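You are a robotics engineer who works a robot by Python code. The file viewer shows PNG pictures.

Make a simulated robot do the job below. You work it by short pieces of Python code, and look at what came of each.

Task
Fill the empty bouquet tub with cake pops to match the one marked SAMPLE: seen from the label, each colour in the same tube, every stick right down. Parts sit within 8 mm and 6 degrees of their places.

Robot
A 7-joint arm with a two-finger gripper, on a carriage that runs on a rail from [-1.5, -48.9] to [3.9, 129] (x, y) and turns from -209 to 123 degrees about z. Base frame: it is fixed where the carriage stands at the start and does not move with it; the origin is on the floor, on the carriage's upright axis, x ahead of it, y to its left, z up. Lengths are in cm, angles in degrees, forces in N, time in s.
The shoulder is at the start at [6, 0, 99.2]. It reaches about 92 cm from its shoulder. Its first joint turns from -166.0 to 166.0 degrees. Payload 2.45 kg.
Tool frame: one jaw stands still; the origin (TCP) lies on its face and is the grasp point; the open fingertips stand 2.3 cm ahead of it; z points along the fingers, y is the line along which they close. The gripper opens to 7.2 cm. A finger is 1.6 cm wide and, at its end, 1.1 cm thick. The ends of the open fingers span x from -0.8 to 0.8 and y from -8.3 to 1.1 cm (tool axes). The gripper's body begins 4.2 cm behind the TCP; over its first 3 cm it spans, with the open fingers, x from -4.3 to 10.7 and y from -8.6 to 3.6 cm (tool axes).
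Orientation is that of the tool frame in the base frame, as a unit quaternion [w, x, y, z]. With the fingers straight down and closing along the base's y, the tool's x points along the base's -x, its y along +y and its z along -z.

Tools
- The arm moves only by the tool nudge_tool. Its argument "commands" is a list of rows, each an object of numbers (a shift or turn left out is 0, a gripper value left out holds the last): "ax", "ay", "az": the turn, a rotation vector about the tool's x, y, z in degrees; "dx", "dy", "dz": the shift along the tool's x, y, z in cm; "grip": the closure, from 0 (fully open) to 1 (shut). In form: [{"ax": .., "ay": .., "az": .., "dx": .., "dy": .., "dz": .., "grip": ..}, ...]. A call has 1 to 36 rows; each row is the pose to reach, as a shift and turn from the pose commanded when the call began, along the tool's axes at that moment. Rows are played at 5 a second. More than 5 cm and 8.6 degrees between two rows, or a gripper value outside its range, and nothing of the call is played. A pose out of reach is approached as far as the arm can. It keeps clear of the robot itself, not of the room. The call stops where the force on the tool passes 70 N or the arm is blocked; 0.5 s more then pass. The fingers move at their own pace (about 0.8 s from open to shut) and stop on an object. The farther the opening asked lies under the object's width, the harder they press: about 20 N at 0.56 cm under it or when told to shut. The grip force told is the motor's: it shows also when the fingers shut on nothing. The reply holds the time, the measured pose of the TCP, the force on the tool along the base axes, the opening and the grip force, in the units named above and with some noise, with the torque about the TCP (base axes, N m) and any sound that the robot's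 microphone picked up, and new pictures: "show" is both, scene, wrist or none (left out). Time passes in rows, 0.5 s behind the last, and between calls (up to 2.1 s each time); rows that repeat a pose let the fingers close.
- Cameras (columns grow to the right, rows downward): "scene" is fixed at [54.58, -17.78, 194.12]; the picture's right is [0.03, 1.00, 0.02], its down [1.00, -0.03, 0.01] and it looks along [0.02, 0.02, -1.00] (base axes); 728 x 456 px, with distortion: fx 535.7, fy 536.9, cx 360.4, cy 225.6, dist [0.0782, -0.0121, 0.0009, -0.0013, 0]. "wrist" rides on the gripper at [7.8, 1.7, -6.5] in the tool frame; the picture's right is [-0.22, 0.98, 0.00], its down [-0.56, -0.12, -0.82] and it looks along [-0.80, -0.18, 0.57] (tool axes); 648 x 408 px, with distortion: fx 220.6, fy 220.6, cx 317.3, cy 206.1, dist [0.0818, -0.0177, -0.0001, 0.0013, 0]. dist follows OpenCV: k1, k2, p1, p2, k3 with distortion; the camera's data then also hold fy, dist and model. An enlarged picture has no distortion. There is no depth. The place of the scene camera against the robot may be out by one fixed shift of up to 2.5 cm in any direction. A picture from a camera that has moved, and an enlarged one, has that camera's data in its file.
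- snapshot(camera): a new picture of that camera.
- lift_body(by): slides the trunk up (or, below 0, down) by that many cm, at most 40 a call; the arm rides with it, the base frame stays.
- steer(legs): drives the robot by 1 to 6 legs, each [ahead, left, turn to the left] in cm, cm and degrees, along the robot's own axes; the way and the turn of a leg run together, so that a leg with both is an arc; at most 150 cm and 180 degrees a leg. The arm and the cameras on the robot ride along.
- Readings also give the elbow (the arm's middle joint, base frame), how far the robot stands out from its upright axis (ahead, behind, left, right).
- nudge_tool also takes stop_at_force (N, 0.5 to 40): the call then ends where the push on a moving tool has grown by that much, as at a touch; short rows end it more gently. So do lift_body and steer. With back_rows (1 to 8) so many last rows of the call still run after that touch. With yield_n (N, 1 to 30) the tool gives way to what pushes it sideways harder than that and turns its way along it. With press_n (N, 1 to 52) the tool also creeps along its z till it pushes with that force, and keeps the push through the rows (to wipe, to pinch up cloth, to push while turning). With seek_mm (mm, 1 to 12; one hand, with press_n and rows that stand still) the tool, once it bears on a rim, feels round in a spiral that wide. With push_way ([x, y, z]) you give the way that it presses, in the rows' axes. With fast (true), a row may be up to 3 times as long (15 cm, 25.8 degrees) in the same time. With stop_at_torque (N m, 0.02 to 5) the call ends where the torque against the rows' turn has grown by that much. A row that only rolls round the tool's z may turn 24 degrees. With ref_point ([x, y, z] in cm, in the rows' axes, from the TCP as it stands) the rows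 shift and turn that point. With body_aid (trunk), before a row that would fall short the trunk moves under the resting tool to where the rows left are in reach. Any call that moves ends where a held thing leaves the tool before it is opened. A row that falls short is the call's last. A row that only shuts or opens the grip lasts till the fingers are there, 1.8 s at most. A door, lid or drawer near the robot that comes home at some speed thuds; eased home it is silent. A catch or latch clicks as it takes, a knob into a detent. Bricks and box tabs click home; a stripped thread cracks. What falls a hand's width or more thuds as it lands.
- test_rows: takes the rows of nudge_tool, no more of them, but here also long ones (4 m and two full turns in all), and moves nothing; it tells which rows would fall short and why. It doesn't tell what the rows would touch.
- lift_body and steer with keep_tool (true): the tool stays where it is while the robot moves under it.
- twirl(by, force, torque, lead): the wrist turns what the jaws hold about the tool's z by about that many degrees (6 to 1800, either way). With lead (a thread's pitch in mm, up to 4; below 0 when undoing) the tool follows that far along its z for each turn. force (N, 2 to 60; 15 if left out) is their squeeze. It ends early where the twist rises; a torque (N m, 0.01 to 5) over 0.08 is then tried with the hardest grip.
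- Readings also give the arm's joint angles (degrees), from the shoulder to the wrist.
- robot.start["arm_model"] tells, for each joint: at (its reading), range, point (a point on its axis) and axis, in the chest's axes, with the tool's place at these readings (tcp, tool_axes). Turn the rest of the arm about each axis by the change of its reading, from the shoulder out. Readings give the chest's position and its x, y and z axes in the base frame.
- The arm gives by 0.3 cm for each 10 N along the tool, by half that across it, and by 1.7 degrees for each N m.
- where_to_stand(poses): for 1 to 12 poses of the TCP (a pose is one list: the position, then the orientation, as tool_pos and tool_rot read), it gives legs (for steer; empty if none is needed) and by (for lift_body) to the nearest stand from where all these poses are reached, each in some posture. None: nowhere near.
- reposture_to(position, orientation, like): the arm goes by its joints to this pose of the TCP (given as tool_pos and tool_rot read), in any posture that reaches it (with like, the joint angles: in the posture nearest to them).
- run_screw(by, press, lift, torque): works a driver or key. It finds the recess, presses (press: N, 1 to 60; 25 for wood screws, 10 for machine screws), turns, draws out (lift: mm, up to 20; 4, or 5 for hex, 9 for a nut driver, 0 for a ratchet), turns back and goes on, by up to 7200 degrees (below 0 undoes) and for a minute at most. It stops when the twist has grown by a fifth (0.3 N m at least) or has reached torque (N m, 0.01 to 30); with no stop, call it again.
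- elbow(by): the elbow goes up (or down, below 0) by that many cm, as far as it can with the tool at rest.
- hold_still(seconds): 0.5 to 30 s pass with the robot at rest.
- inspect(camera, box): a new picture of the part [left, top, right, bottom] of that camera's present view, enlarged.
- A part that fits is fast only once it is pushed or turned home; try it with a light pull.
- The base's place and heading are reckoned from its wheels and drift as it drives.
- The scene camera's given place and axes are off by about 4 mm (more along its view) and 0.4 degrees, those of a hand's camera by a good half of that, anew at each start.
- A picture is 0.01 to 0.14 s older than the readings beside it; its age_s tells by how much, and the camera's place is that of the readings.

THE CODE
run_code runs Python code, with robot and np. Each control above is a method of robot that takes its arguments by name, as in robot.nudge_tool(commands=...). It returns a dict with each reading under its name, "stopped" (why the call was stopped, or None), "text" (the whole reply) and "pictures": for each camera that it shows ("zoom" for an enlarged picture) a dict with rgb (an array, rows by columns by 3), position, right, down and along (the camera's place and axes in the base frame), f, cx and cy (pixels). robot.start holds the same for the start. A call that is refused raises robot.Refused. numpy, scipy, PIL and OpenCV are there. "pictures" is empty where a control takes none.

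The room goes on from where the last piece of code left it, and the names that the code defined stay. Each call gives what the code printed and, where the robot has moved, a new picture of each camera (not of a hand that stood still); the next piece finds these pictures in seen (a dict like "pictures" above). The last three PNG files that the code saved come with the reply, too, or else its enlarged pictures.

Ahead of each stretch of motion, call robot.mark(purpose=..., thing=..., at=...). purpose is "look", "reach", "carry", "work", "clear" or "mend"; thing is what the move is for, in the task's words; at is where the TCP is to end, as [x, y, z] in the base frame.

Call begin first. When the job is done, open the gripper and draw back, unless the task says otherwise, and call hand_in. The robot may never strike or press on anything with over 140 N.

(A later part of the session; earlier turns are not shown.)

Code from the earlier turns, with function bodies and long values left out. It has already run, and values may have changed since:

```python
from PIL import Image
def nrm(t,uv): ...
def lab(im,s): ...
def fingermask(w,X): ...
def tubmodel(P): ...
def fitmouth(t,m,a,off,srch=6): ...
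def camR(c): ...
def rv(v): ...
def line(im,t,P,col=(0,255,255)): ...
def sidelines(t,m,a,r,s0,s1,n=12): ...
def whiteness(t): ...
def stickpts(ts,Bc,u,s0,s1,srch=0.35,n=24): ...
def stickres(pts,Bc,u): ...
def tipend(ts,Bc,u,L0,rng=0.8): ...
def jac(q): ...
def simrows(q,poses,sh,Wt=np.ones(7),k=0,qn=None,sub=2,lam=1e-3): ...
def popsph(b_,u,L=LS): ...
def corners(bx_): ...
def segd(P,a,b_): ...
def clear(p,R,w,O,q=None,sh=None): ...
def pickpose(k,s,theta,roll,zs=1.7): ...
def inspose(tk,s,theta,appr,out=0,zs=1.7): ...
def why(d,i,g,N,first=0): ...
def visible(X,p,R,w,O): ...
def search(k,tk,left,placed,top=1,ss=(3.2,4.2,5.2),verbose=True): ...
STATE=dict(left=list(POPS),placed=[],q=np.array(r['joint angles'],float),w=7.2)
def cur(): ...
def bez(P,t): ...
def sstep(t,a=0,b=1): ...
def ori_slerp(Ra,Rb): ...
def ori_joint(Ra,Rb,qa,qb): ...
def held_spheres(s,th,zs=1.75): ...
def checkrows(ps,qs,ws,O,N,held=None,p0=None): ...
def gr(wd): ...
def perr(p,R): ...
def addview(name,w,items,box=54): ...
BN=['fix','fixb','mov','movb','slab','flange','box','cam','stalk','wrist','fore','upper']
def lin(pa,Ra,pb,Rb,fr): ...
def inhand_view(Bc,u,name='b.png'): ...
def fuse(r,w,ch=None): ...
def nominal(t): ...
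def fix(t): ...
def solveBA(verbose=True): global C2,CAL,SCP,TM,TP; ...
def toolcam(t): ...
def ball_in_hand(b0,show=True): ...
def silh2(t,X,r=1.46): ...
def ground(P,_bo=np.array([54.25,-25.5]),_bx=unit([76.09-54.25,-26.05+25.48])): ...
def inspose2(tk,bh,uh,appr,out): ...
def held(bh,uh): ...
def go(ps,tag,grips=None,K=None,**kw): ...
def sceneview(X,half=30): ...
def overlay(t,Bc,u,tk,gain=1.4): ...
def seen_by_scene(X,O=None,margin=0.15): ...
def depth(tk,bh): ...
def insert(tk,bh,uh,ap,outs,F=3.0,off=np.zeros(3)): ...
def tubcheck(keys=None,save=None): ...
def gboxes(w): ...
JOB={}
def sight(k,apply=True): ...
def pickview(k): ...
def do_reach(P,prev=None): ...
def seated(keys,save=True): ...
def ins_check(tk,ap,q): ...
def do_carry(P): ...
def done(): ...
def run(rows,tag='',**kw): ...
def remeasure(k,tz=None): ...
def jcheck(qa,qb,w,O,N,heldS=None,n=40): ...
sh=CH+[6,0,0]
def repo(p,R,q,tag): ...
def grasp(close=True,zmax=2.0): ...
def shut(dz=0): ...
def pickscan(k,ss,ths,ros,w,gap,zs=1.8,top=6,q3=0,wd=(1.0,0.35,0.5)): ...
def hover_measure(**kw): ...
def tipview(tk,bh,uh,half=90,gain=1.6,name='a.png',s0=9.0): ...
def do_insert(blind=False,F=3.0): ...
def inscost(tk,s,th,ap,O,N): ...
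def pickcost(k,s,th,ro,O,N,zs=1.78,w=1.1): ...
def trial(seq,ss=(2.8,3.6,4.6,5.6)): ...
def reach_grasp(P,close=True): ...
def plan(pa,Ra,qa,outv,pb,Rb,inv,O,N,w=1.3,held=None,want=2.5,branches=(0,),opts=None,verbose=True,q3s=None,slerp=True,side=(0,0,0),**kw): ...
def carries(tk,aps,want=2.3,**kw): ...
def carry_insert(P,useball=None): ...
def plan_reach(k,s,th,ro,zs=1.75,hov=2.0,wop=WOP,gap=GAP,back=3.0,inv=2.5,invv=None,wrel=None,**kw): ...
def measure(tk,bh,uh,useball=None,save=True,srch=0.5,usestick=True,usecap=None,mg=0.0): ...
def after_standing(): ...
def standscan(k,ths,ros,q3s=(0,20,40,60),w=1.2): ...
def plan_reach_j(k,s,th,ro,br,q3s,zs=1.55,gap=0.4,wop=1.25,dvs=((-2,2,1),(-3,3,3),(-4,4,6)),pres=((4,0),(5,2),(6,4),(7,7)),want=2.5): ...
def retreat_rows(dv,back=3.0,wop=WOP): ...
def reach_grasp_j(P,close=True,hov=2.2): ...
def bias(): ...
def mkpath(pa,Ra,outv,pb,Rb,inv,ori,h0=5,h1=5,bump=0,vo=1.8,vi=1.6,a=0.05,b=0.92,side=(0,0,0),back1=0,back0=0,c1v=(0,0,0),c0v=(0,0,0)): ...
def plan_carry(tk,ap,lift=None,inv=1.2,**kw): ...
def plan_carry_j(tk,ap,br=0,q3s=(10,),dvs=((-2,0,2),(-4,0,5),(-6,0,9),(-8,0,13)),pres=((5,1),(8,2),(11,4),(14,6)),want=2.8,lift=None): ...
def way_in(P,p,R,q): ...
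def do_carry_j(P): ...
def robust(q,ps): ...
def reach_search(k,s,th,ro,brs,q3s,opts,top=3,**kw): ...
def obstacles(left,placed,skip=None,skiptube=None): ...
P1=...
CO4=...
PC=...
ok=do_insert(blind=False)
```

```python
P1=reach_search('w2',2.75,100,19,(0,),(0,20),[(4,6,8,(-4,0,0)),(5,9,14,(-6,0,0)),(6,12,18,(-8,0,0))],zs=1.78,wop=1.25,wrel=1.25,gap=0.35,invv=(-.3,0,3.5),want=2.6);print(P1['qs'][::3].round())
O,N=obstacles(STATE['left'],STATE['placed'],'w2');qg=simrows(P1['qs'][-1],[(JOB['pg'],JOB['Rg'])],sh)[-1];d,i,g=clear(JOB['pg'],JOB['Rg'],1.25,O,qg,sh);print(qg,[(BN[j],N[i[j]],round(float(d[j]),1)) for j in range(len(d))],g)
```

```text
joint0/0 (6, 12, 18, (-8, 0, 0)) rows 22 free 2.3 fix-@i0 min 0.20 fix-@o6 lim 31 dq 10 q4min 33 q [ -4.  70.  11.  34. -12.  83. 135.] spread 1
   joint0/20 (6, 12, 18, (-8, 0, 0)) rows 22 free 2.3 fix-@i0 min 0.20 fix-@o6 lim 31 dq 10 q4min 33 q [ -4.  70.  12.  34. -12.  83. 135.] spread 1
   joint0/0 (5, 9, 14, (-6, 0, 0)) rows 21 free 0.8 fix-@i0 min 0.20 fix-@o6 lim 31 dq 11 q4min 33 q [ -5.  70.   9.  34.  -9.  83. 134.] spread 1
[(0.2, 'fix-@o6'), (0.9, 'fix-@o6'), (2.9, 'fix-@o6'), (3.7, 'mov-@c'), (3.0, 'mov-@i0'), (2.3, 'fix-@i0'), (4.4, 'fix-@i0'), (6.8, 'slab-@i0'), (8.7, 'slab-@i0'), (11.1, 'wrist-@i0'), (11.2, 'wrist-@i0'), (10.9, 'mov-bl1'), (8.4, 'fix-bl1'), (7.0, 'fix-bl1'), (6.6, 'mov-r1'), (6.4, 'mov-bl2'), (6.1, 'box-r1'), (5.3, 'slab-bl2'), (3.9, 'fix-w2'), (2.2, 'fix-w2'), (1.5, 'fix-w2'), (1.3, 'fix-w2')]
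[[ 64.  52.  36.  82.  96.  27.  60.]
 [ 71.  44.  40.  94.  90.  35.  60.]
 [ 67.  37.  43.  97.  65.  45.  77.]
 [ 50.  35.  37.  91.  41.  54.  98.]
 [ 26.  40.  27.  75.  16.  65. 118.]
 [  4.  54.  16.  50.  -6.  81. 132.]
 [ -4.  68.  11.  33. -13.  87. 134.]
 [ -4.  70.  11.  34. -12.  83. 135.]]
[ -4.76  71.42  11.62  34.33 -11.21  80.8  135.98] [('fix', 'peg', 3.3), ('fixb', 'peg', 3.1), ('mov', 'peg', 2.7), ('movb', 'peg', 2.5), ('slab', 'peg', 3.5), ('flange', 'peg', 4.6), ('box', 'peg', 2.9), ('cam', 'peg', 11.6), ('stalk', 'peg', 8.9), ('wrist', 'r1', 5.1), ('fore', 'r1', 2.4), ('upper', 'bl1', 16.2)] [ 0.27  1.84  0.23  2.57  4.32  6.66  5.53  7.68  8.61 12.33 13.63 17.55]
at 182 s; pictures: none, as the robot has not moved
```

```python
P1=reach_search('w2',2.75,100,19,(0,),(10,),[(5,10,16,(0,0,0),dict(back0=8)),(5,12,20,(0,0,0),dict(back0=12))],zs=1.78,wop=1.25,wrel=1.25,gap=0.35,invv=(-.3,0,3.5),want=3.0)
assert P1['cl']>2.5 and P1['lm']>6
if reach_grasp(P1):
    bias();PC=carries('i4',(0,12),branches=(0,),q3s=(10,),want=2.6,lift=np.array([-.3,0,3.2]),opts=[(9,1.5,14,(0,0,0),dict(back1=20,b=.82)),(13,1.5,16,(-2,0,0),dict(back1=24,b=.82)),(17,2,16,(-4,0,0),dict(back1=28,b=.82))])
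```

```text
joint0/10 (5, 10, 16, (0, 0, 0), {'back0': 8}) rows 23 free 3.4 fix-@o6 min 0.21 fix-@o6 lim 31 dq 15 q4min 33 q [ -4.  70.  13.  34. -13.  83. 135.] spread 2
   joint0/10 (5, 12, 20, (0, 0, 0), {'back0': 12}) rows 24 free 4.7 fix-@o6 min 0.20 fix-@o6 lim 31 dq 15 q4min 33 q [ -3.  70.  15.  34. -15.  83. 136.] spread 2
[(0.2, 'fix-@o6'), (1.0, 'fix-@o6'), (3.4, 'fix-@o6'), (5.7, 'fix-@o6'), (6.5, 'mov-@c'), (5.8, 'mov-@i0'), (4.3, 'fix-@i0'), (4.1, 'fix-@i0'), (5.2, 'slab-@i0'), (6.2, 'slab-@i0'), (8.5, 'slab-@i0'), (8.7, 'wrist-@i0'), (10.4, 'mov-bl1'), (7.6, 'mov-bl1'), (6.0, 'fix-bl1'), (6.0, 'mov-r1'), (6.4, 'mov-r1'), (6.0, 'box-r1'), (5.3, 'slab-bl2'), (4.0, 'mov-peg'), (2.2, 'fix-w2'), (1.5, 'fix-w2'), (1.3, 'fix-w2')]
[reach w2] t=187.7 p=[77.91  0.76 88.76] F=[0.2, 0.7, -0.5] w=1.28 q=[ -4.  70.  10.  34. -10.  83. 134.] tr=11.5 stop=None 
     err [0.03 0.03 0.05] [ 0.   -0.1  -0.08]
  sight w2: expected [ 2.68 -0.54  4.28] off [0.   0.15 0.03] size-range -0.29 q 0.68
  seated o6: off [-0.11 -0.22  0.08] |0.26| scale 0.991 q 0.72
  tub shift [-0.  0.] turn 0.02 n 8 spread [0. 0.]
[down w2] t=188.9 p=[78.04  1.42 86.94] F=[0.9, 0.2, 0.0] w=1.28 q=[ -5.  72.  10.  34. -10.  81. 135.] tr=11.5 stop=None 
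     err [ 0.06 -0.11 -0.05] [-0.   -0.09 -0.1 ]
  sight w2: expected [ 2.68 -0.53  2.35] off [0.05 0.01 0.03] size-range -0.26 q 0.64
  stick crosses the fingers at [ 0.   -0.52  1.89] dir [ 0.98 -0.    0.17]
[close w2] t=189.6 p=[77.92  1.82 87.  ] F=[0.0, 0.9, 0.7] w=0.38 q=[ -5.  71.  10.  34. -10.  81. 135.] tr=11.5 stop=None 
     err [0.14 0.01 0.01] [ 0.03 -0.15 -0.01]
  in hand: expected [ 2.71 -0.13  2.26] seen [ 2.83 -0.08  2.08] q 0.65 -> [ 2.72 -0.12  2.29] theta 100.1
   joint0/10 (9, 1.5, 14, (0, 0, 0), {'back1': 20, 'b': 0.82}) rows 25 free -0.0 pop-bl1 min -0.02 pop-bl1 lim 33 dq 10 q4min 35 q [ 73.  58.  51.  95. 111.  64.  -8.]
    ap 0 in 2.0 mov-@c, out 1.9 mov-@c, lim 47 vis 1.4
   joint0/10 (13, 1.5, 16, (-2, 0, 0), {'back1': 24, 'b': 0.82}) rows 26 free -0.1 pop-r1 min -0.07 pop-r1 lim 33 dq 9 q4min 35 q [71. 60. 46. 87. 91. 69.  8.]
    ap 12 in 2.1 fix-@i3, out 2.2 box-tub, lim 54 vis 1.4
at 190 s; pictures: scene, wrist, b.png, a.png
```

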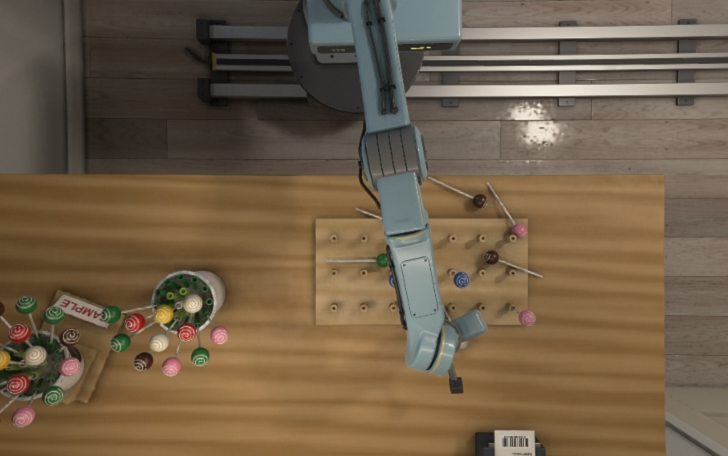

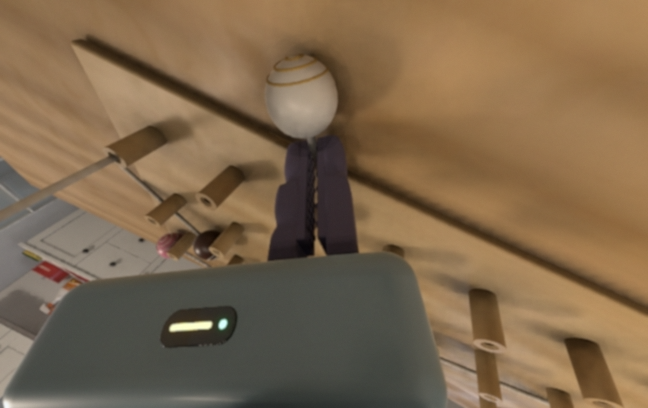

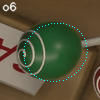

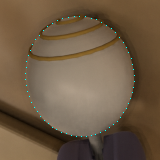

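```python
ops=[(h0,1.5,bump,sd,dict(back1=b1,b=.85,c0v=c0v)) for h0,bump,sd,b1,c0v in [(14,12,(6,0,0),26,(2,-8,14)),(18,14,(4,0,0),26,(0,-6,16)),(20,10,(0,0,0),24,(0,-4,20)),(14,6,(6,4,0),30,(4,-20,12)),(24,14,(0,0,0),22,(0,0,16))]]
PC={j:plan_carry('i4',8,want=3,verbose=1,branches=(0,),q3s=(10,),opts=[op],lift=np.array([-.2,0,3.2])) for j,op in enumerate(ops)}
```

```text
joint0/10 (14, 1.5, 12, (6, 0, 0), {'back1': 26, 'b': 0.85, 'c0v': (2, -8, 14)}) rows 26 free 2.3 pop-r1 min 0.22 pop-ground lim 21 dq 9 q4min 23 q [70. 58. 45. 90. 97. 69.  3.]
    ap 8 in 2.1 mov-@c, out 2.1 box-tub, lim 53 vis 1.4
   slerp (18, 1.5, 14, (4, 0, 0), {'back1': 26, 'b': 0.85, 'c0v': (0, -6, 16)}) rows 24 free 2.6 pop-r1 min 0.23 pop-ground lim 29 dq 18 q4min 31 q [71. 58. 46. 90. 97. 68.  3.]
    ap 8 in 2.1 mov-@c, out 2.1 box-tub, lim 53 vis 1.4
   slerp (20, 1.5, 10, (0, 0, 0), {'back1': 24, 'b': 0.85, 'c0v': (0, -4, 20)}) rows 25 free 2.8 pop-r1 min 0.22 pop-ground lim 29 dq 18 q4min 31 q [67. 55. 38. 90. 98. 74.  4.]
    ap 8 in 2.1 mov-@c, out 2.1 box-tub, lim 53 vis 1.4
   joint0/10 (14, 1.5, 6, (6, 4, 0), {'back1': 30, 'b': 0.85, 'c0v': (4, -20, 12)}) rows 26 free 2.4 pop-r1 min 0.23 pop-ground lim 20 dq 9 q4min 22 q [71. 58. 46. 90. 97. 68.  3.]
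    ap 8 in 2.1 mov-@c, out 2.1 box-tub, lim 53 vis 1.4
   slerp (24, 1.5, 14, (0, 0, 0), {'back1': 22, 'b': 0.85, 'c0v': (0, 0, 16)}) rows 25 free 2.8 pop-bl2 min 0.24 pop-ground lim 27 dq 19 q4min 29 q [65. 54. 34. 90. 99. 77.  5.]
    ap 8 in 2.1 mov-@c, out 2.1 box-tub, lim 53 vis 1.4
at 190 s; pictures: none, as the robot has not moved
```

```python
ops=[(h0,1.5,bump,sd,dict(back1=b1,b=.85,c0v=c0v,a=a_)) for h0,bump,sd,b1,c0v,a_ in [(18,12,(4,0,0),26,(0,-7,17),.1),(18,12,(4,0,0),26,(0,-7,17),.18),(20,12,(2,0,0),26,(0,-9,19),.15)]]
c=[plan_carry('i4',8,want=3.5,verbose=1,branches=(0,),q3s=(10,),opts=[op],lift=np.array([-.2,0,3.2]),slerp=False) for op in ops]
P=min(c,key=lambda P:P['cost']);assert P['cl']>2.8 and P['lm']>8
r=do_carry(P)
```

```text
joint0/10 (18, 1.5, 12, (4, 0, 0), {'back1': 26, 'b': 0.85, 'c0v': (0, -7, 17), 'a': 0.1}) rows 28 free 2.5 pop-r1 min 0.22 pop-ground lim 11 dq 13 q4min 13 q [65. 54. 35. 90. 99. 76.  4.]
    ap 8 in 2.1 mov-@c, out 2.1 box-tub, lim 53 vis 1.4
   joint0/10 (18, 1.5, 12, (4, 0, 0), {'back1': 26, 'b': 0.85, 'c0v': (0, -7, 17), 'a': 0.18}) rows 29 free 2.5 pop-r1 min 0.22 pop-ground lim 10 dq 12 q4min 12 q [62. 53. 30. 90. 99. 80.  5.]
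    ap 8 in 2.1 mov-@c, out 2.1 box-tub, lim 53 vis 1.4
   joint0/10 (20, 1.5, 12, (2, 0, 0), {'back1': 26, 'b': 0.85, 'c0v': (0, -9, 19), 'a': 0.15}) rows 29 free 2.6 pop-r1 min 0.23 pop-ground lim 3 dq 19 q4min 5 q [65. 54. 34. 90. 99. 77.  5.]
    ap 8 in 2.1 mov-@c, out 2.1 box-tub, lim 53 vis 1.4
Traceback (most recent call last):
  File "code108", line 4, in <module>
    P=min(c,key=lambda P:P['cost']);assert P['cl']>2.8 and P['lm']>8
                                           ^^^^^^^^^^^^^^^^^^^^^^^^^
AssertionError
at 190 s; pictures: none, as the robot has not moved
```

```python
for j in (0,1): print([(round(float(x[0]),1),x[1]) for x in PC[j]['cs']]);print(np.abs(np.diff(PC[j]['qs'],axis=0)).max(1).round())
```

```text
[(0.2, 'pop-ground'), (0.4, 'pop-peg'), (2.0, 'pop-peg'), (4.4, 'pop-r1'), (2.6, 'pop-r1'), (2.9, 'pop-r1'), (5.6, 'pop-r1'), (7.2, 'pop-bl1'), (9.1, 'pop-bl1'), (11.4, 'pop-bl1'), (11.4, 'wrist-@i0'), (9.5, 'wrist-@i0'), (9.2, 'wrist-@i0'), (10.2, 'wrist-@i0'), (10.0, 'slab-@i0'), (9.6, 'slab-@i0'), (10.0, 'slab-@i0'), (9.7, 'fix-@i0'), (8.9, 'pop-@i0'), (8.2, 'pop-@i0'), (7.7, 'pop-@i0'), (6.4, 'pop-tub'), (4.8, 'pop-tub'), (2.5, 'pop-tube'), (1.3, 'pop-tube'), (1.0, 'pop-tube')]
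[2. 3. 5. 8. 7. 4. 9. 9. 9. 8. 8. 8. 8. 8. 8. 8. 8. 8. 8. 9. 9. 7. 6. 1. 0.]
[(0.2, 'pop-ground'), (0.4, 'pop-peg'), (2.0, 'pop-peg'), (4.3, 'pop-bl2'), (2.9, 'pop-r1'), (3.0, 'pop-r1'), (5.2, 'pop-r1'), (8.0, 'pop-r1'), (10.2, 'pop-bl1'), (12.0, 'pop-bl1'), (14.0, 'pop-bl1'), (16.2, 'pop-bl1'), (18.7, 'pop-bl1'), (18.4, 'slab-@i0'), (16.6, 'pop-@i0'), (14.0, 'pop-@i0'), (11.7, 'pop-@i0'), (10.0, 'pop-@i0'), (8.9, 'pop-@i0'), (7.6, 'pop-tub'), (4.9, 'pop-tub'), (2.6, 'pop-tube'), (1.3, 'pop-tube'), (1.0, 'pop-tube')]
[ 2.  3.  5.  4.  5.  7.  8.  9.  9.  9. 11. 14. 17. 18. 16. 14. 12. 10.  9.  7.  6.  1.  0.]
at 190 s; pictures: none, as the robot has not moved
```

```python
P=plan_carry('i4',8,want=2.3,verbose=1,branches=(0,),q3s=(10,),opts=[(15,1.5,12,(5,0,0),dict(back1=26,b=.85,c0v=(2,-7,14),a=.03))],lift=np.array([0.1,-0.2,3.2]),slerp=False)
assert P['cl']>2.2 and P['lm']>8 and P['qs'][:,3].min()>19
r=do_carry(P)
```

```text
joint0/10 (15, 1.5, 12, (5, 0, 0), {'back1': 26, 'b': 0.85, 'c0v': (2, -7, 14), 'a': 0.03}) rows 26 free 1.1 upper-ground min 0.22 pop-ground lim -78 dq 24 q4min -76 q [ 17.  97.  72. -66.   4.  97.  81.]
    ap 8 in -0.3 upper-ground, out -1.9 upper-ground, lim -72 vis 1.4
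Traceback (most recent call last):
  File "code110", line 3, in <module>
    assert P['cl']>2.2 and P['lm']>8 and P['qs'][:,3].min()>19
           ^^^^^^^^^^^^^^^^^^^^^^^^^^^^^^^^^^^^^^^^^^^^^^^^^^^
AssertionError
at 190 s; pictures: none, as the robot has not moved
```

```python
P=plan_carry('i4',8,want=2.3,verbose=1,branches=(),opts=[(18,1.5,13,(4,0,0),dict(back1=26,b=.85,c0v=(0,-6,16)))],lift=np.array([0.0,-0.2,3.2]))
assert P['cl']>2.2 and P['lm']>8 and P['qs'][:,3].min()>24
r=do_carry(P)
```

```text
slerp (18, 1.5, 13, (4, 0, 0), {'back1': 26, 'b': 0.85, 'c0v': (0, -6, 16)}) rows 24 free 2.9 pop-r1 min 0.23 pop-ground lim 25 dq 18 q4min 27 q [73. 60. 50. 90. 97. 65.  3.]
    ap 8 in 2.1 mov-@c, out 2.1 box-tub, lim 53 vis 1.4
[carry w2] t=194.8 p=[ 64.01 -52.96 107.4 ] F=[-0.4, 1.2, -0.6] w=0.38 q=[72. 60. 49. 90. 97. 66.  3.] tr=11.5 stop=None 
     err [ 0.16 -0.09  0.  ] [-0.06  0.12  0.2 ]
  slip in hand [0.01 0.   0.  ] range 0.07 q 0.58
  measure i4: ball yes stick n 30 cap True score 5.6 tr [ 0.21 -0.06] dB tool [-0.01  0.02  0.07] du [-0.13 -0.09  0.76] tip h 0.90 lat [ 0.   -0.1  -0.02] ang 0.87
at 195 s; pictures: scene, wrist, h.png
```

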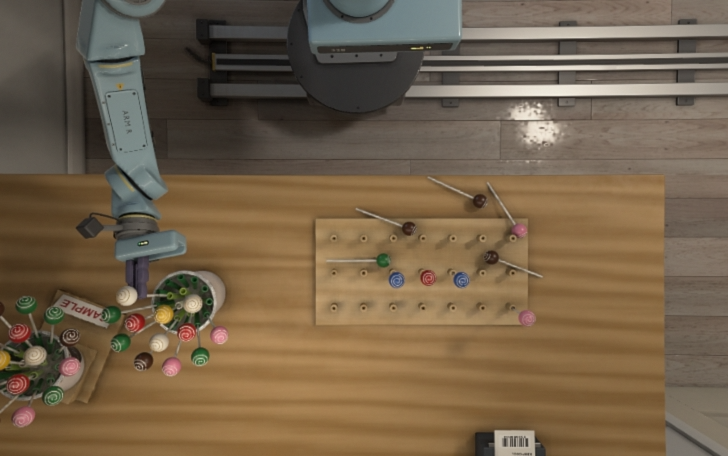

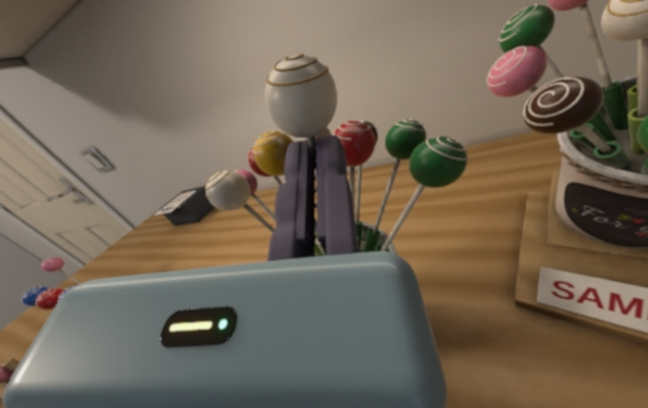

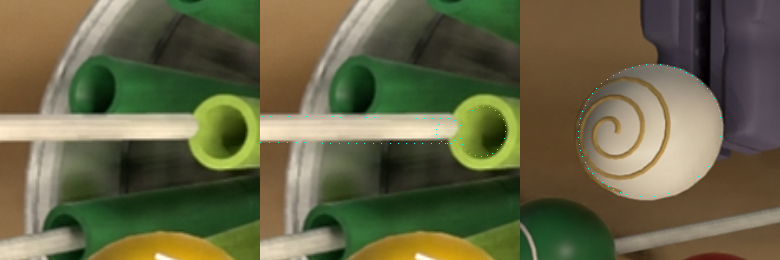

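```python
ok=do_insert(blind=False);print(ok)
if ok:
    done()
    P1=reach_search('b3',2.65,78,-2,(0,),(0,25,45),[(5,8,14,(-4,0,0),dict(back0=6)),(5,12,18,(-8,0,0),dict(back0=6,b=.85)),(5,14,18,(-14,4,0),dict(back0=6,b=.8))],zs=1.78,wop=1.1,wrel=1.1,gap=0.3,inv=4,want=2.2);print(P1['qs'][::3].round())
Image.new('RGB',(8,8)).save('a.png')
```

```text
[insert i4] t=198.5 p=[ 64.66 -52.14 103.29] F=[0.2, -0.3, 0.3] w=0.38 q=[71. 64. 49. 90. 96. 68. -2.] tr=11.6 stop=stopped in row 16: the force on the tool changed by as much as was ask 
     err [ 0.05 -0.15  0.56] [-0.03  0.07  0.07]
     ball 8.44 over mouth, lat [ 0.14 -0.04  0.02], axial force 0.3, side [ 0.25 -0.24 -0.  ] torque [0.0, -0.05, 0.02]
  tub shift [-0.  0.] turn 0.03 n 5 spread [0. 0.]
  slip in hand [0.01 0.   0.01]
True
   joint0/0 (5, 8, 14, (-4, 0, 0), {'back0': 6}) rows 35 free 2.1 mov-bl2 min 0.15 fix-@i4 lim 51 dq 9 q4min 67 q [ -4.  59.  44.  69. -58.  77. -42.] spread 2
   joint0/25 (5, 8, 14, (-4, 0, 0), {'back0': 6}) rows 35 free 2.2 mov-bl2 min 0.15 fix-@i4 lim 52 dq 10 q4min 67 q [ -3.  60.  47.  69. -62.  78. -41.] spread 2
   joint0/45 (5, 8, 14, (-4, 0, 0), {'back0': 6}) rows 35 free 2.2 mov-bl2 min 0.15 fix-@i4 lim 52 dq 11 q4min 67 q [ -1.  62.  51.  69. -66.  80. -40.] spread 2
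[(0.2, 'fix-@i4'), (1.3, 'fix-@i4'), (3.5, 'fix-@i4'), (4.4, 'fix-@i4'), (5.0, 'mov-tub'), (5.4, 'fix-tub'), (5.9, 'fix-tub'), (6.4, 'fix-tub'), (7.1, 'fix-tub'), (7.9, 'fix-tub'), (8.4, 'box-tub'), (8.5, 'box-tub'), (8.8, 'box-tub'), (8.5, 'box-@i0'), (8.0, 'box-@i0'), (7.7, 'wrist-@i4'), (7.7, 'wrist-@i4'), (7.6, 'wrist-@i0'), (7.7, 'wrist-@i0'), (8.7, 'wrist-@i0'), (10.7, 'wrist-@i0'), (10.1, 'mov-bl1'), (8.0, 'mov-bl1'), (6.5, 'mov-bl1'), (6.0, 'mov-bl1'), (4.4, 'mov-r1'), (4.1, 'mov-r1'), (2.3, 'mov-bl2'), (2.4, 'mov-bl2'), (3.8, 'movb-bl2'), (3.5, 'slab-ps'), (1.5, 'slab-ps'), (1.4, 'slab-ps'), (0.8, 'mov-peg'), (0.6, 'fix-b3')]
[[ 72.  65.  49.  90.  95.  68.  -2.]
 [ 78.  64.  47.  94.  81.  72.  -3.]
 [ 78.  61.  46.  90.  56.  76.  -3.]
 [ 76.  58.  47.  88.  36.  81.  -8.]
 [ 73.  55.  50.  87.  19.  85. -16.]
 [ 68.  51.  53.  87.   6.  86. -24.]
 [ 59.  47.  56.  88.  -6.  85. -30.]
 [ 48.  44.  57.  87. -17.  83. -35.]
 [ 32.  44.  55.  84. -30.  82. -38.]
 [ 14.  47.  51.  76. -45.  83. -42.]
 [ -3.  54.  45.  67. -58.  84. -47.]
 [ -4.  59.  44.  68. -58.  77. -42.]]
at 198 s; pictures: scene, wrist, a.png
```

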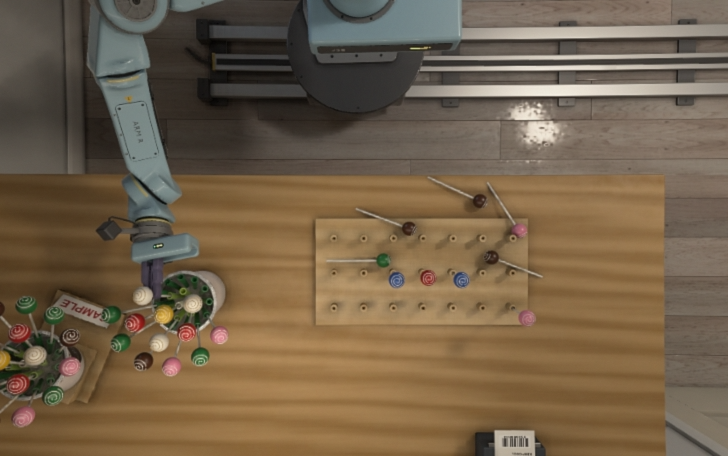

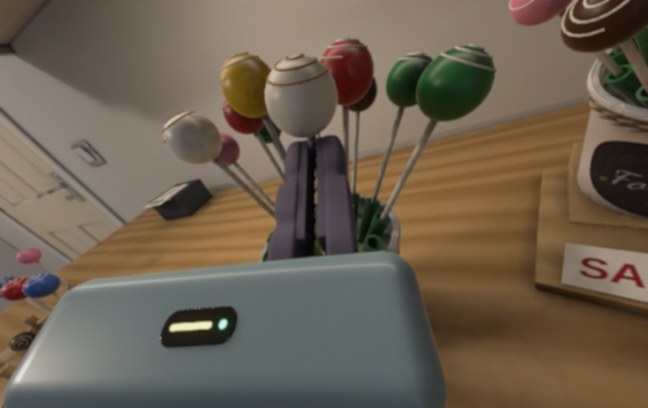

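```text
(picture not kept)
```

```python
P1=reach_search('b3',2.65,76,-2,(0,),(0,20),[(4,9,14,(-10,0,0),dict(back0=4,a=0,b=.95)),(4,11,14,(-14,4,0),dict(back0=4,a=0,b=.95)),(4,8,14,(-6,0,0),dict(back0=4,a=0,b=.95,c1v=(-6,0,3)))],zs=1.76,wop=1.1,wrel=1.1,gap=0.3,invv=(-.6,-.3,3.5),want=3.2);print(len(P1['ps']))
```

```text
joint0/0 (4, 8, 14, (-6, 0, 0), {'back0': 4, 'a': 0, 'b': 0.95, 'c1v': (-6, 0, 3)}) rows 34 free 3.2 slab-bl2 min 0.15 fix-@i4 lim 46 dq 9 q4min 70 q [ -5.  57.  39.  70. -51.  71. -43.] spread 2
   joint0/20 (4, 8, 14, (-6, 0, 0), {'back0': 4, 'a': 0, 'b': 0.95, 'c1v': (-6, 0, 3)}) rows 34 free 3.1 slab-bl2 min 0.15 fix-@i4 lim 48 dq 10 q4min 70 q [ -4.  57.  41.  70. -53.  72. -42.] spread 2
   joint0/20 (4, 11, 14, (-14, 4, 0), {'back0': 4, 'a': 0, 'b': 0.95}) rows 34 free 3.3 slab-bl2 min 0.15 fix-@i4 lim 53 dq 10 q4min 70 q [ -2.  59.  45.  70. -58.  74. -41.] spread 2
[(0.2, 'fix-@i4'), (1.3, 'fix-@i4'), (2.9, 'fix-@i4'), (3.7, 'fix-@i4'), (4.4, 'fix-@i4'), (5.4, 'fix-@i4'), (6.2, 'fix-tub'), (7.3, 'fix-tub'), (8.2, 'fix-@i0'), (9.0, 'box-tub'), (9.7, 'box-tub'), (10.4, 'slab-@i0'), (10.4, 'box-@i0'), (11.3, 'box-@i0'), (11.7, 'wrist-@i0'), (11.5, 'wrist-@i0'), (12.0, 'wrist-@i0'), (13.0, 'mov-bl1'), (11.5, 'mov-bl1'), (10.5, 'mov-bl1'), (10.1, 'slab-bl1'), (7.7, 'slab-bl1'), (6.3, 'slab-bl1'), (6.0, 'slab-r1'), (5.2, 'slab-r1'), (5.1, 'slab-r1'), (4.4, 'slab-bl2'), (3.4, 'slab-bl2'), (3.3, 'slab-bl2'), (4.0, 'slab-bl2'), (2.1, 'slab-ps'), (1.3, 'mov-b3'), (0.7, 'mov-b3'), (0.6, 'fix-b3')]
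36
at 198 s; pictures: none, as the robot has not moved
```

```python
if reach_grasp(P1):
    bias();PC=carries('o0',(-15,0),branches=(0,),q3s=(20,45),want=2.6,lift=np.array([-.5,-.1,3.2]),slerp=False,opts=[(8,1.5,12,(-6,0,0),dict(back1=14,b=.92,a=.02,c0v=(-7,0,4))),(11,1.5,14,(-8,0,0),dict(back1=18,b=.92,a=.02,c0v=(-9,0,6)))])
```

```text
[reach b3] t=206.3 p=[63.79 12.66 89.72] F=[-0.8, -1.4, -0.4] w=1.08 q=[ -5.  57.  39.  70. -51.  71. -43.] tr=11.6 stop=None 
     err [0.   0.12 0.09] [ 0.01 -0.02  0.11]
  sight b3: expected [ 2.65 -0.53  3.17] off [0.07 0.03 0.04] size-range -0.18 q 0.49
  seated i4: off [-0.27 -0.16  0.03] |0.31| scale 1.027 q 0.70
  tub shift [-0.  0.] turn 0.01 n 6 spread [0. 0.]
[down b3] t=207.6 p=[63.84 12.75 87.59] F=[0.2, 0.3, -1.1] w=1.08 q=[ -5.  58.  38.  71. -51.  69. -42.] tr=11.6 stop=None 
     err [-0.01  0.05 -0.05] [0.01 0.01 0.12]
  sight b3: expected [ 2.59 -0.45  1.1 ] off [-0.02 -0.01 -0.02] size-range -0.14 q 0.33
  stick crosses the fingers at [ 0.   -0.46  1.72] dir [ 0.97  0.   -0.24]
[close b3] t=208.2 p=[64.18 12.58 87.6 ] F=[0.1, -0.6, -0.2] w=0.36 q=[ -5.  59.  38.  70. -51.  69. -42.] tr=11.6 stop=None 
     err [ 0.07 -0.01  0.  ] [ 0.04 -0.   -0.3 ]
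  in hand: expected [ 2.57 -0.13  1.09] seen [ 2.59 -0.09  1.01] q 0.41 -> [ 2.54 -0.11  1.09] theta 76.0
   joint0/20 (11, 1.5, 14, (-8, 0, 0), {'back1': 18, 'b': 0.92, 'a': 0.02, 'c0v': (-9, 0, 6)}) rows 33 free 2.5 slab-bl2 min 0.31 pop-ground lim -10 dq 12 q4min 70 q [ 57.  43.  51. 111. 172.  59. -81.]
    ap -15 in 2.2 fix-@i0, out 2.1 fixb-@i0, lim -8 vis 1.1
   joint0/20 (11, 1.5, 14, (-8, 0, 0), {'back1': 18, 'b': 0.92, 'a': 0.02, 'c0v': (-9, 0, 6)}) rows 32 free 2.6 slab-bl2 min 0.30 pop-ground lim 7 dq 12 q4min 70 q [ 56.  38.  41. 107. 155.  37. -54.]
    ap 0 in 1.8 fixb-@i0, out 1.5 fixb-@i0, lim 9 vis 1.0
at 208 s; pictures: scene, wrist, b.png, a.png
```

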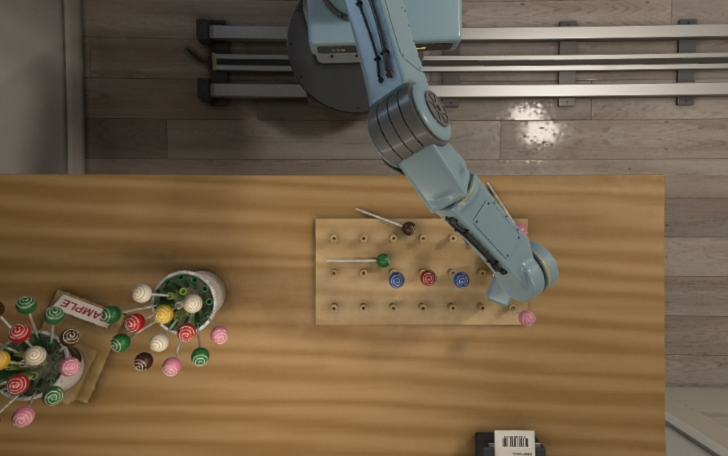

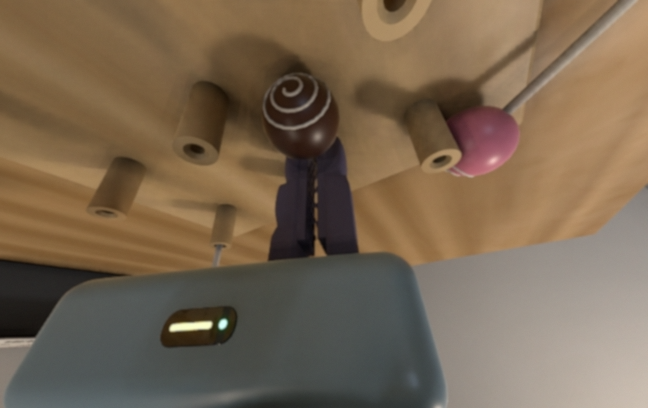

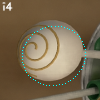

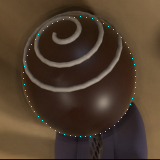

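```python
PC=carries('o0',(6,12),branches=(0,),q3s=(0,20),want=2.8,lift=np.array([-.5,-.1,3.2]),slerp=False,opts=[(11,1.5,14,(-8,0,0),dict(back1=18,b=.92,a=.02,c0v=(-9,0,6))),(12,1.5,14,(-8,0,0),dict(back1=18,b=.92,a=.02,c0v=(-11,2,8)))])
for ap,P in PC.items(): print(ap,[(round(float(x[0]),1),x[1]) for x in P['cs']])
```

```text
joint0/20 (12, 1.5, 14, (-8, 0, 0), {'back1': 18, 'b': 0.92, 'a': 0.02, 'c0v': (-11, 2, 8)}) rows 31 free 2.7 slab-ps min 0.31 pop-ground lim 22 dq 12 q4min 70 q [ 55.  37.  38. 105. 141.  31. -37.]
    ap 6 in 1.5 fixb-@i0, out 1.3 fixb-@i0, lim 23 vis 0.9
   joint0/20 (12, 1.5, 14, (-8, 0, 0), {'back1': 18, 'b': 0.92, 'a': 0.02, 'c0v': (-11, 2, 8)}) rows 31 free 2.7 slab-ps min 0.31 pop-ground lim 32 dq 14 q4min 70 q [ 56.  37.  38. 102. 123.  26. -20.]
    ap 12 in 1.3 fixb-@i0, out 1.1 fixb-@i0, lim 41 vis 0.6
6 [(0.3, 'pop-ground'), (0.8, 'mov-peg'), (1.9, 'slab-ps'), (3.4, 'slab-bl2'), (3.5, 'slab-bl2'), (5.0, 'slab-bl2'), (6.8, 'slab-bl2'), (8.3, 'slab-bl2'), (9.9, 'slab-r1'), (10.9, 'slab-r1'), (11.8, 'pop-bl2'), (12.2, 'pop-bl2'), (13.0, 'pop-bl2'), (13.0, 'pop-r1'), (13.6, 'pop-r1'), (13.5, 'pop-bl1'), (13.9, 'pop-bl1'), (14.9, 'pop-bl1'), (16.3, 'pop-bl1'), (18.1, 'pop-bl1'), (17.2, 'pop-@i0'), (14.3, 'pop-@i0'), (11.7, 'pop-@i0'), (9.4, 'pop-@i0'), (7.4, 'pop-@i0'), (5.8, 'pop-@i0'), (4.7, 'pop-@i0'), (3.7, 'pop-@i0'), (2.4, 'pop-tub'), (1.3, 'pop-tub'), (1.0, 'pop-tube')]
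12 [(0.3, 'pop-ground'), (0.8, 'mov-peg'), (1.9, 'slab-ps'), (3.5, 'slab-bl2'), (3.6, 'slab-bl2'), (5.2, 'slab-bl2'), (7.1, 'slab-bl2'), (8.7, 'slab-bl2'), (10.3, 'slab-r1'), (11.5, 'slab-r1'), (11.4, 'pop-bl2'), (11.8, 'pop-bl2'), (12.6, 'pop-r1'), (12.8, 'pop-r1'), (13.3, 'pop-bl1'), (13.4, 'pop-bl1'), (14.1, 'pop-bl1'), (15.3, 'pop-bl1'), (16.9, 'pop-bl1'), (18.7, 'pop-bl1'), (16.4, 'pop-@i0'), (13.7, 'pop-@i0'), (11.1, 'pop-@i0'), (8.9, 'pop-@i0'), (7.0, 'pop-@i0'), (5.5, 'pop-@i0'), (4.5, 'pop-@i0'), (3.6, 'pop-@i0'), (2.4, 'pop-tub'), (1.3, 'pop-tub'), (1.0, 'pop-tube')]
at 208 s; pictures: none, as the robot has not moved
```

```python
r=do_carry(PC[6])
```

```text
[carry b3] t=214.8 p=[ 66.87 -39.42 106.34] F=[-0.3, 0.4, -0.3] w=0.36 q=[ 55.  37.  37. 104. 140.  31. -37.] tr=11.6 stop=None 
     err [ 0.07 -0.15 -0.13] [ 0.18 -0.06 -0.02]
  slip in hand [ 0.04 -0.03  0.02] range -0.12 q 0.48
  measure o0: ball yes stick n 18 cap True score 4.3 tr [-0.12  0.03] dB tool [-0.02  0.01 -0.04] du [0.13 0.17 0.51] tip h 0.78 lat [-0.11 -0.01  0.  ] ang 0.57
at 215 s; pictures: scene, wrist, h.png
```

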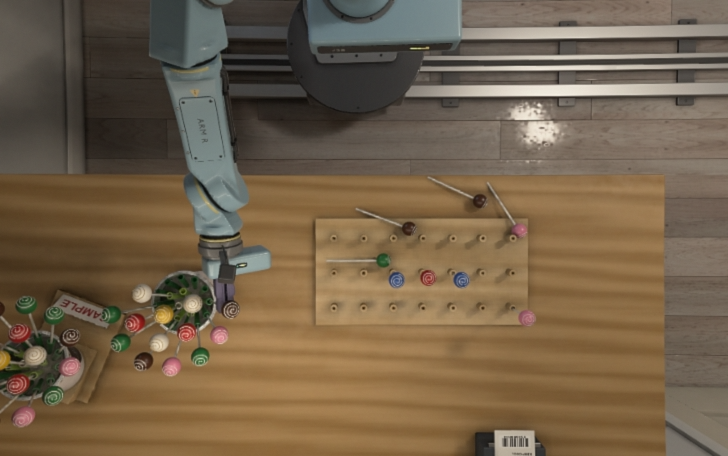

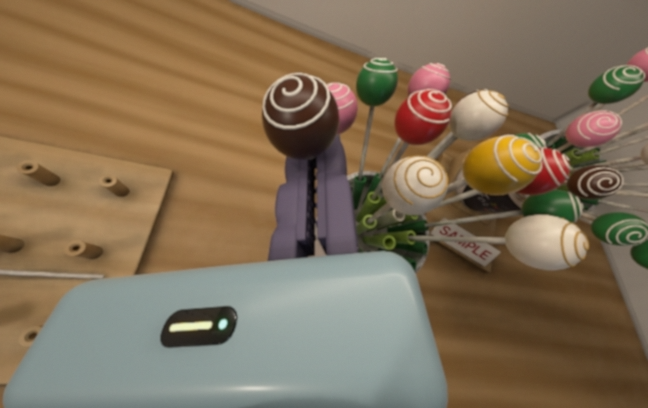

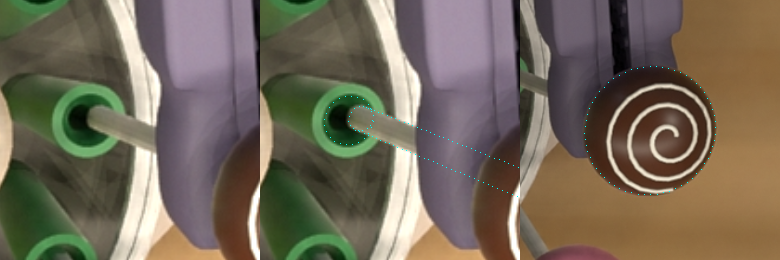

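```python
ok=do_insert(blind=False);print(ok)
if ok:
    done();standscan('r1',(64,72,78),(22,27),q3s=(20,35))
    O2,N2=obstacles(STATE['left'],STATE['placed'],None,'i5')
    for th in (72,): print(th,[(ap,)+(lambda c:(c[2],round(float(c[3]),1),c[4][4:].round()) if c else ())(inscost('i5',3,th,ap,O2,N2)) for ap in (-15,-5,5,15)])
    P1=reach_search('r1',3.0,72,26,(0,),(10,30),[(3,4,2,(-6,0,0)),(4,6,4,(-8,0,0))],zs=1.55,wop=1.25,wrel=1.25,gap=0.38,hov=2.2,inv=3,want=2.5);print(P1['qs'][::3].round())
    print(simrows(P1['qs'][-1],[(JOB['pg'],JOB['Rg']),(JOB['pg']+[0,0,4.5],JOB['Rg'])],sh))
Image.new('RGB',(8,8)).save('a.png')
```

```text
[insert o0] t=218.8 p=[ 66.87 -41.39 102.73] F=[0.9, 0.9, 1.7] w=0.36 q=[ 56.  42.  37. 104. 138.  35. -41.] tr=11.6 stop=stopped in row 17: the force on the tool changed by as much as was ask 
     err [-0.09  0.26  0.41] [-0.28 -0.14 -0.25]
     ball 8.36 over mouth, lat [-0.08  0.02 -0.01], axial force 1.9, side [ 0.93 -0.05  0.05] torque [0.0, -0.05, 0.03]
  tub shift [-0.01  0.  ] turn 0.00 n 3 spread [0. 0.]
  slip in hand [ 0.03 -0.03  0.01]
True
r1 64 22 slab-bl1 1.5 g 7.5  | 20: [153  44 -16] | 35: 
r1 64 27 slab-bl1 1.0 g 7.5  | 20: [143  43 -10] [ -15  -43 -168] | 35: [153  39 -24]
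r1 72 22 slab-bl1 1.7 g 6.4  | 20: [148  58 -21] | 35: [154  55 -34]
r1 72 27 slab-bl1 1.2 g 6.4  | 20: [139  57 -17] [ -10  -57 -167] | 35: [146  52 -29]
r1 78 22 slab-bl1 2.0 g 5.5  | 20: [144  69 -26] [   2  -69 -168] | 35: [148  66 -37]
r1 78 27 slab-bl1 1.5 g 5.5  | 20: [136  67 -22] [  -7  -67 -165] | 35: [141  62 -32]
72 [(-15, 'mov-@i0 1.6', 0.8, array([137.,  57.,   3.])), (-5, 'mov-@i0 1.6', 0.8, array([120.,  61.,   9.])), (5, 'mov-@i0 1.6', 0.9, array([103.,  67.,  14.])), (15, 'mov-@i0 1.7', 1.0, array([88., 74., 18.]))]
   joint0/10 (3, 4, 2, (-6, 0, 0)) rows 14 free 3.0 fix-bl1 min 0.33 mov-@o0 lim 12 dq 6 q4min 105 q [ 33.  47.  46. 124. 152.  51. -40.] spread 4
   joint0/30 (3, 4, 2, (-6, 0, 0)) rows 14 free 3.0 fix-bl1 min 0.33 mov-@o0 lim 12 dq 6 q4min 105 q [ 33.  47.  47. 124. 152.  51. -40.] spread 4
   joint0/10 (4, 6, 4, (-8, 0, 0)) rows 15 free 3.2 fix-bl1 min 0.33 mov-@o0 lim 10 dq 6 q4min 105 q [ 33.  47.  46. 124. 152.  51. -40.] spread 4
[(0.3, 'mov-@o0'), (0.7, 'mov-@o0'), (2.6, 'fix-@o0'), (5.2, 'fix-@o0'), (8.9, 'fix-@o0'), (12.6, 'mov-peg'), (11.1, 'mov-peg'), (9.0, 'mov-bl1'), (6.5, 'mov-bl1'), (3.9, 'fix-bl1'), (2.8, 'fix-bl1'), (1.4, 'fix-r1'), (0.8, 'fix-r1'), (0.7, 'fix-r1')]
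[[ 57.  41.  37. 105. 137.  35. -40.]
 [ 64.  35.  43. 119. 132.  41. -36.]
 [ 59.  34.  48. 132. 136.  47. -35.]
 [ 43.  41.  49. 133. 147.  53. -38.]
 [ 34.  47.  47. 124. 152.  51. -40.]]
[[ 30.41  49.02  45.48 120.25 153.43  50.03 -40.29]
 [ 32.29  43.39  48.2  119.75 156.82  43.97 -36.22]]
at 219 s; pictures: scene, wrist, a.png
```

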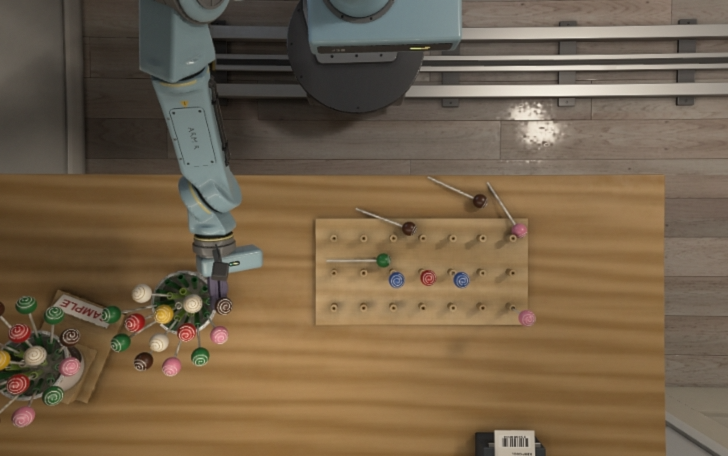

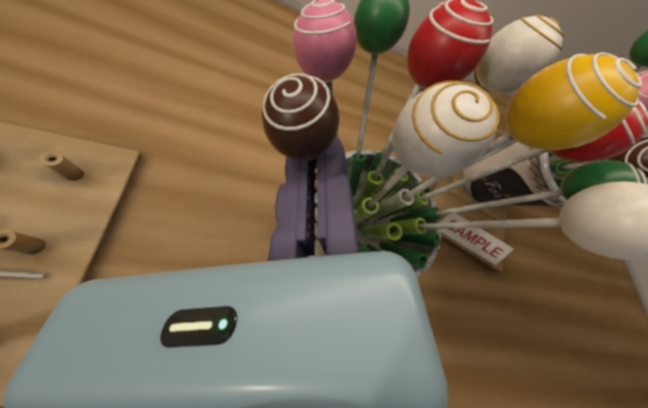

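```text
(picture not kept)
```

```python
P1=reach_search('r1',3.0,78,26,(0,),(20,),[(4,6,4,(-8,0,0))],zs=1.55,wop=1.25,wrel=1.25,gap=0.38,hov=2.2,inv=3,want=2.5)
assert P1['cl']>2.4 and P1['lm']>8
if reach_grasp(P1):
    after_standing();bias();PC=carries('i5',(0,12),branches=(0,),q3s=(30,),want=2.6,opts=[(5,1.2,4,(-2,0,0),dict(back1=12,back0=9,b=.85)),(7,1.5,8,(-2,0,0),dict(back1=16,back0=12,b=.85)),(10,1.5,10,(-2,0,0),dict(back1=20,back0=12,b=.85))])
```

```text
joint0/20 (4, 6, 4, (-8, 0, 0)) rows 15 free 3.5 fix-bl1 min 0.33 mov-@o0 lim 9 dq 7 q4min 105 q [ 35.  52.  48. 125. 146.  60. -45.] spread 3
[(0.3, 'mov-@o0'), (0.6, 'mov-@o0'), (2.6, 'fix-@o0'), (5.3, 'fix-@o0'), (8.8, 'fix-@o0'), (12.5, 'fix-@o0'), (12.3, 'mov-peg'), (11.5, 'mov-peg'), (9.5, 'mov-bl1'), (6.9, 'fix-bl1'), (4.3, 'fix-bl1'), (3.0, 'fix-bl1'), (1.6, 'fix-r1'), (1.0, 'fix-r1'), (0.9, 'fix-r1')]
[reach r1] t=222.8 p=[62.67 -6.2  94.39] F=[-0.1, 1.0, -0.2] w=1.26 q=[ 35.  51.  48. 125. 146.  60. -44.] tr=11.6 stop=None 
     err [-0.13  0.02  0.08] [ 0.32  0.16 -0.13]
  sight r1: expected [ 2.9  -0.54  3.2 ] off [-0.06  0.14 -0.  ] size-range -0.18 q 0.58
  seated o0: off [-0.08  0.28 -0.08] |0.30| scale 1.004 q 0.64
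  tub shift [-0.  0.] turn 0.03 n 5 spread [0.01 0.  ]
[down r1] t=224.2 p=[64.68 -5.17 94.01] F=[-0.3, -0.2, 0.2] w=1.26 q=[ 33.  53.  48. 121. 147.  57. -44.] tr=11.6 stop=None 
     err [-0.03  0.03  0.13] [-0.1   0.15  0.2 ]
  sight r1: expected [ 2.89 -0.49  0.94] off [-0.05  0.01 -0.03] size-range -0.14 q 0.48
  stick crosses the fingers at [ 0.   -0.48  1.52] dir [ 0.98  0.   -0.21]
[close r1] t=224.8 p=[64.48 -5.09 94.01] F=[0.5, 0.5, -0.3] w=0.41 q=[ 33.  53.  48. 121. 147.  58. -44.] tr=11.6 stop=None 
     err [-0.11 -0.2   0.04] [-0.01  0.12  0.14]
  in hand: expected [ 2.85 -0.13  0.98] seen [ 3.   -0.08  0.82] q 0.41 -> [ 2.9  -0.11  0.98] theta 77.9
  head moved [ 0.01 -0.16  0.  ] q 0.55 in tool [ 2.84 -0.05  0.92]
  stick in tool [ 0.98  0.01 -0.22]
   joint0/30 (7, 1.5, 8, (-2, 0, 0), {'back1': 16, 'back0': 12, 'b': 0.85}) rows 18 free 2.5 pop-bl1 min 0.87 pop-ground lim 9 dq 8 q4min 103 q [ 75.  48.  53. 103. 121.  44. -14.]
    ap 0 in 1.6 mov-@i0, out 1.7 mov-@i0, lim 39 vis 0.7
   joint0/30 (7, 1.5, 8, (-2, 0, 0), {'back1': 16, 'back0': 12, 'b': 0.85}) rows 18 free 2.3 pop-bl1 min 0.87 pop-ground lim 11 dq 9 q4min 97 q [78. 54. 58. 97. 91. 38.  8.]
    ap 12 in 1.7 mov-@i0, out 1.8 fixb-@i4, lim 48 vis 0.9
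at 225 s; pictures: scene, wrist, b.png, a.png
```

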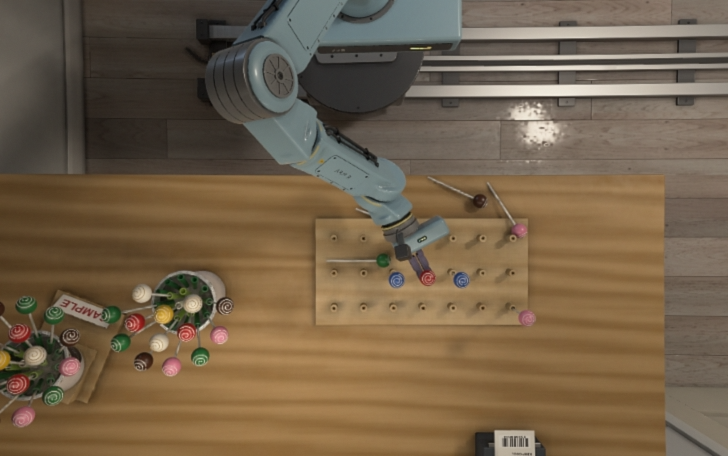

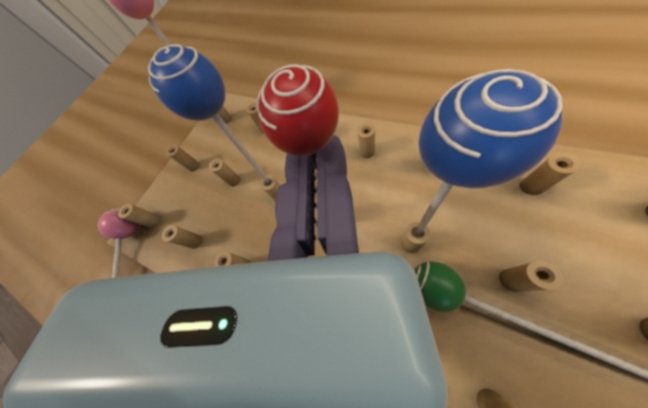

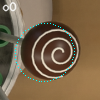

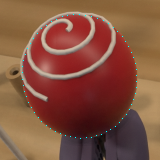

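```python
print([(round(float(x[0]),1),x[1]) for x in PC[0]['cs']])
r=do_carry(PC[0])
```

```text
[(0.9, 'pop-ground'), (2.1, 'slab-bl1'), (2.1, 'fixb-bl1'), (3.4, 'fixb-bl1'), (2.5, 'pop-bl1'), (3.6, 'pop-bl1'), (6.7, 'pop-bl1'), (10.5, 'pop-bl1'), (13.0, 'pop-peg'), (14.8, 'pop-peg'), (14.4, 'pop-@o0'), (12.1, 'pop-@o0'), (10.3, 'pop-@o0'), (7.2, 'pop-tub'), (4.7, 'pop-tub'), (2.5, 'pop-tube'), (1.3, 'pop-tube'), (1.0, 'pop-tube')]
[carry r1] t=229.0 p=[ 62.6  -48.2  107.62] F=[-0.1, 0.5, -0.6] w=0.41 q=[ 75.  49.  53. 103. 121.  43. -14.] tr=11.6 stop=None 
     err [ 0.07 -0.15 -0.21] [ 0.06  0.02 -0.02]
  slip in hand [ 0.   -0.03 -0.01] range -0.08 q 0.44
  measure i5: ball yes stick n 14 cap True score 5.7 tr [-0.05 -0.04] dB tool [ 0.    0.01 -0.01] du [-0.03 -0.24 -0.11] tip h 0.77 lat [ 0.02 -0.14  0.01] ang 0.23
at 229 s; pictures: scene, wrist, h.png
```

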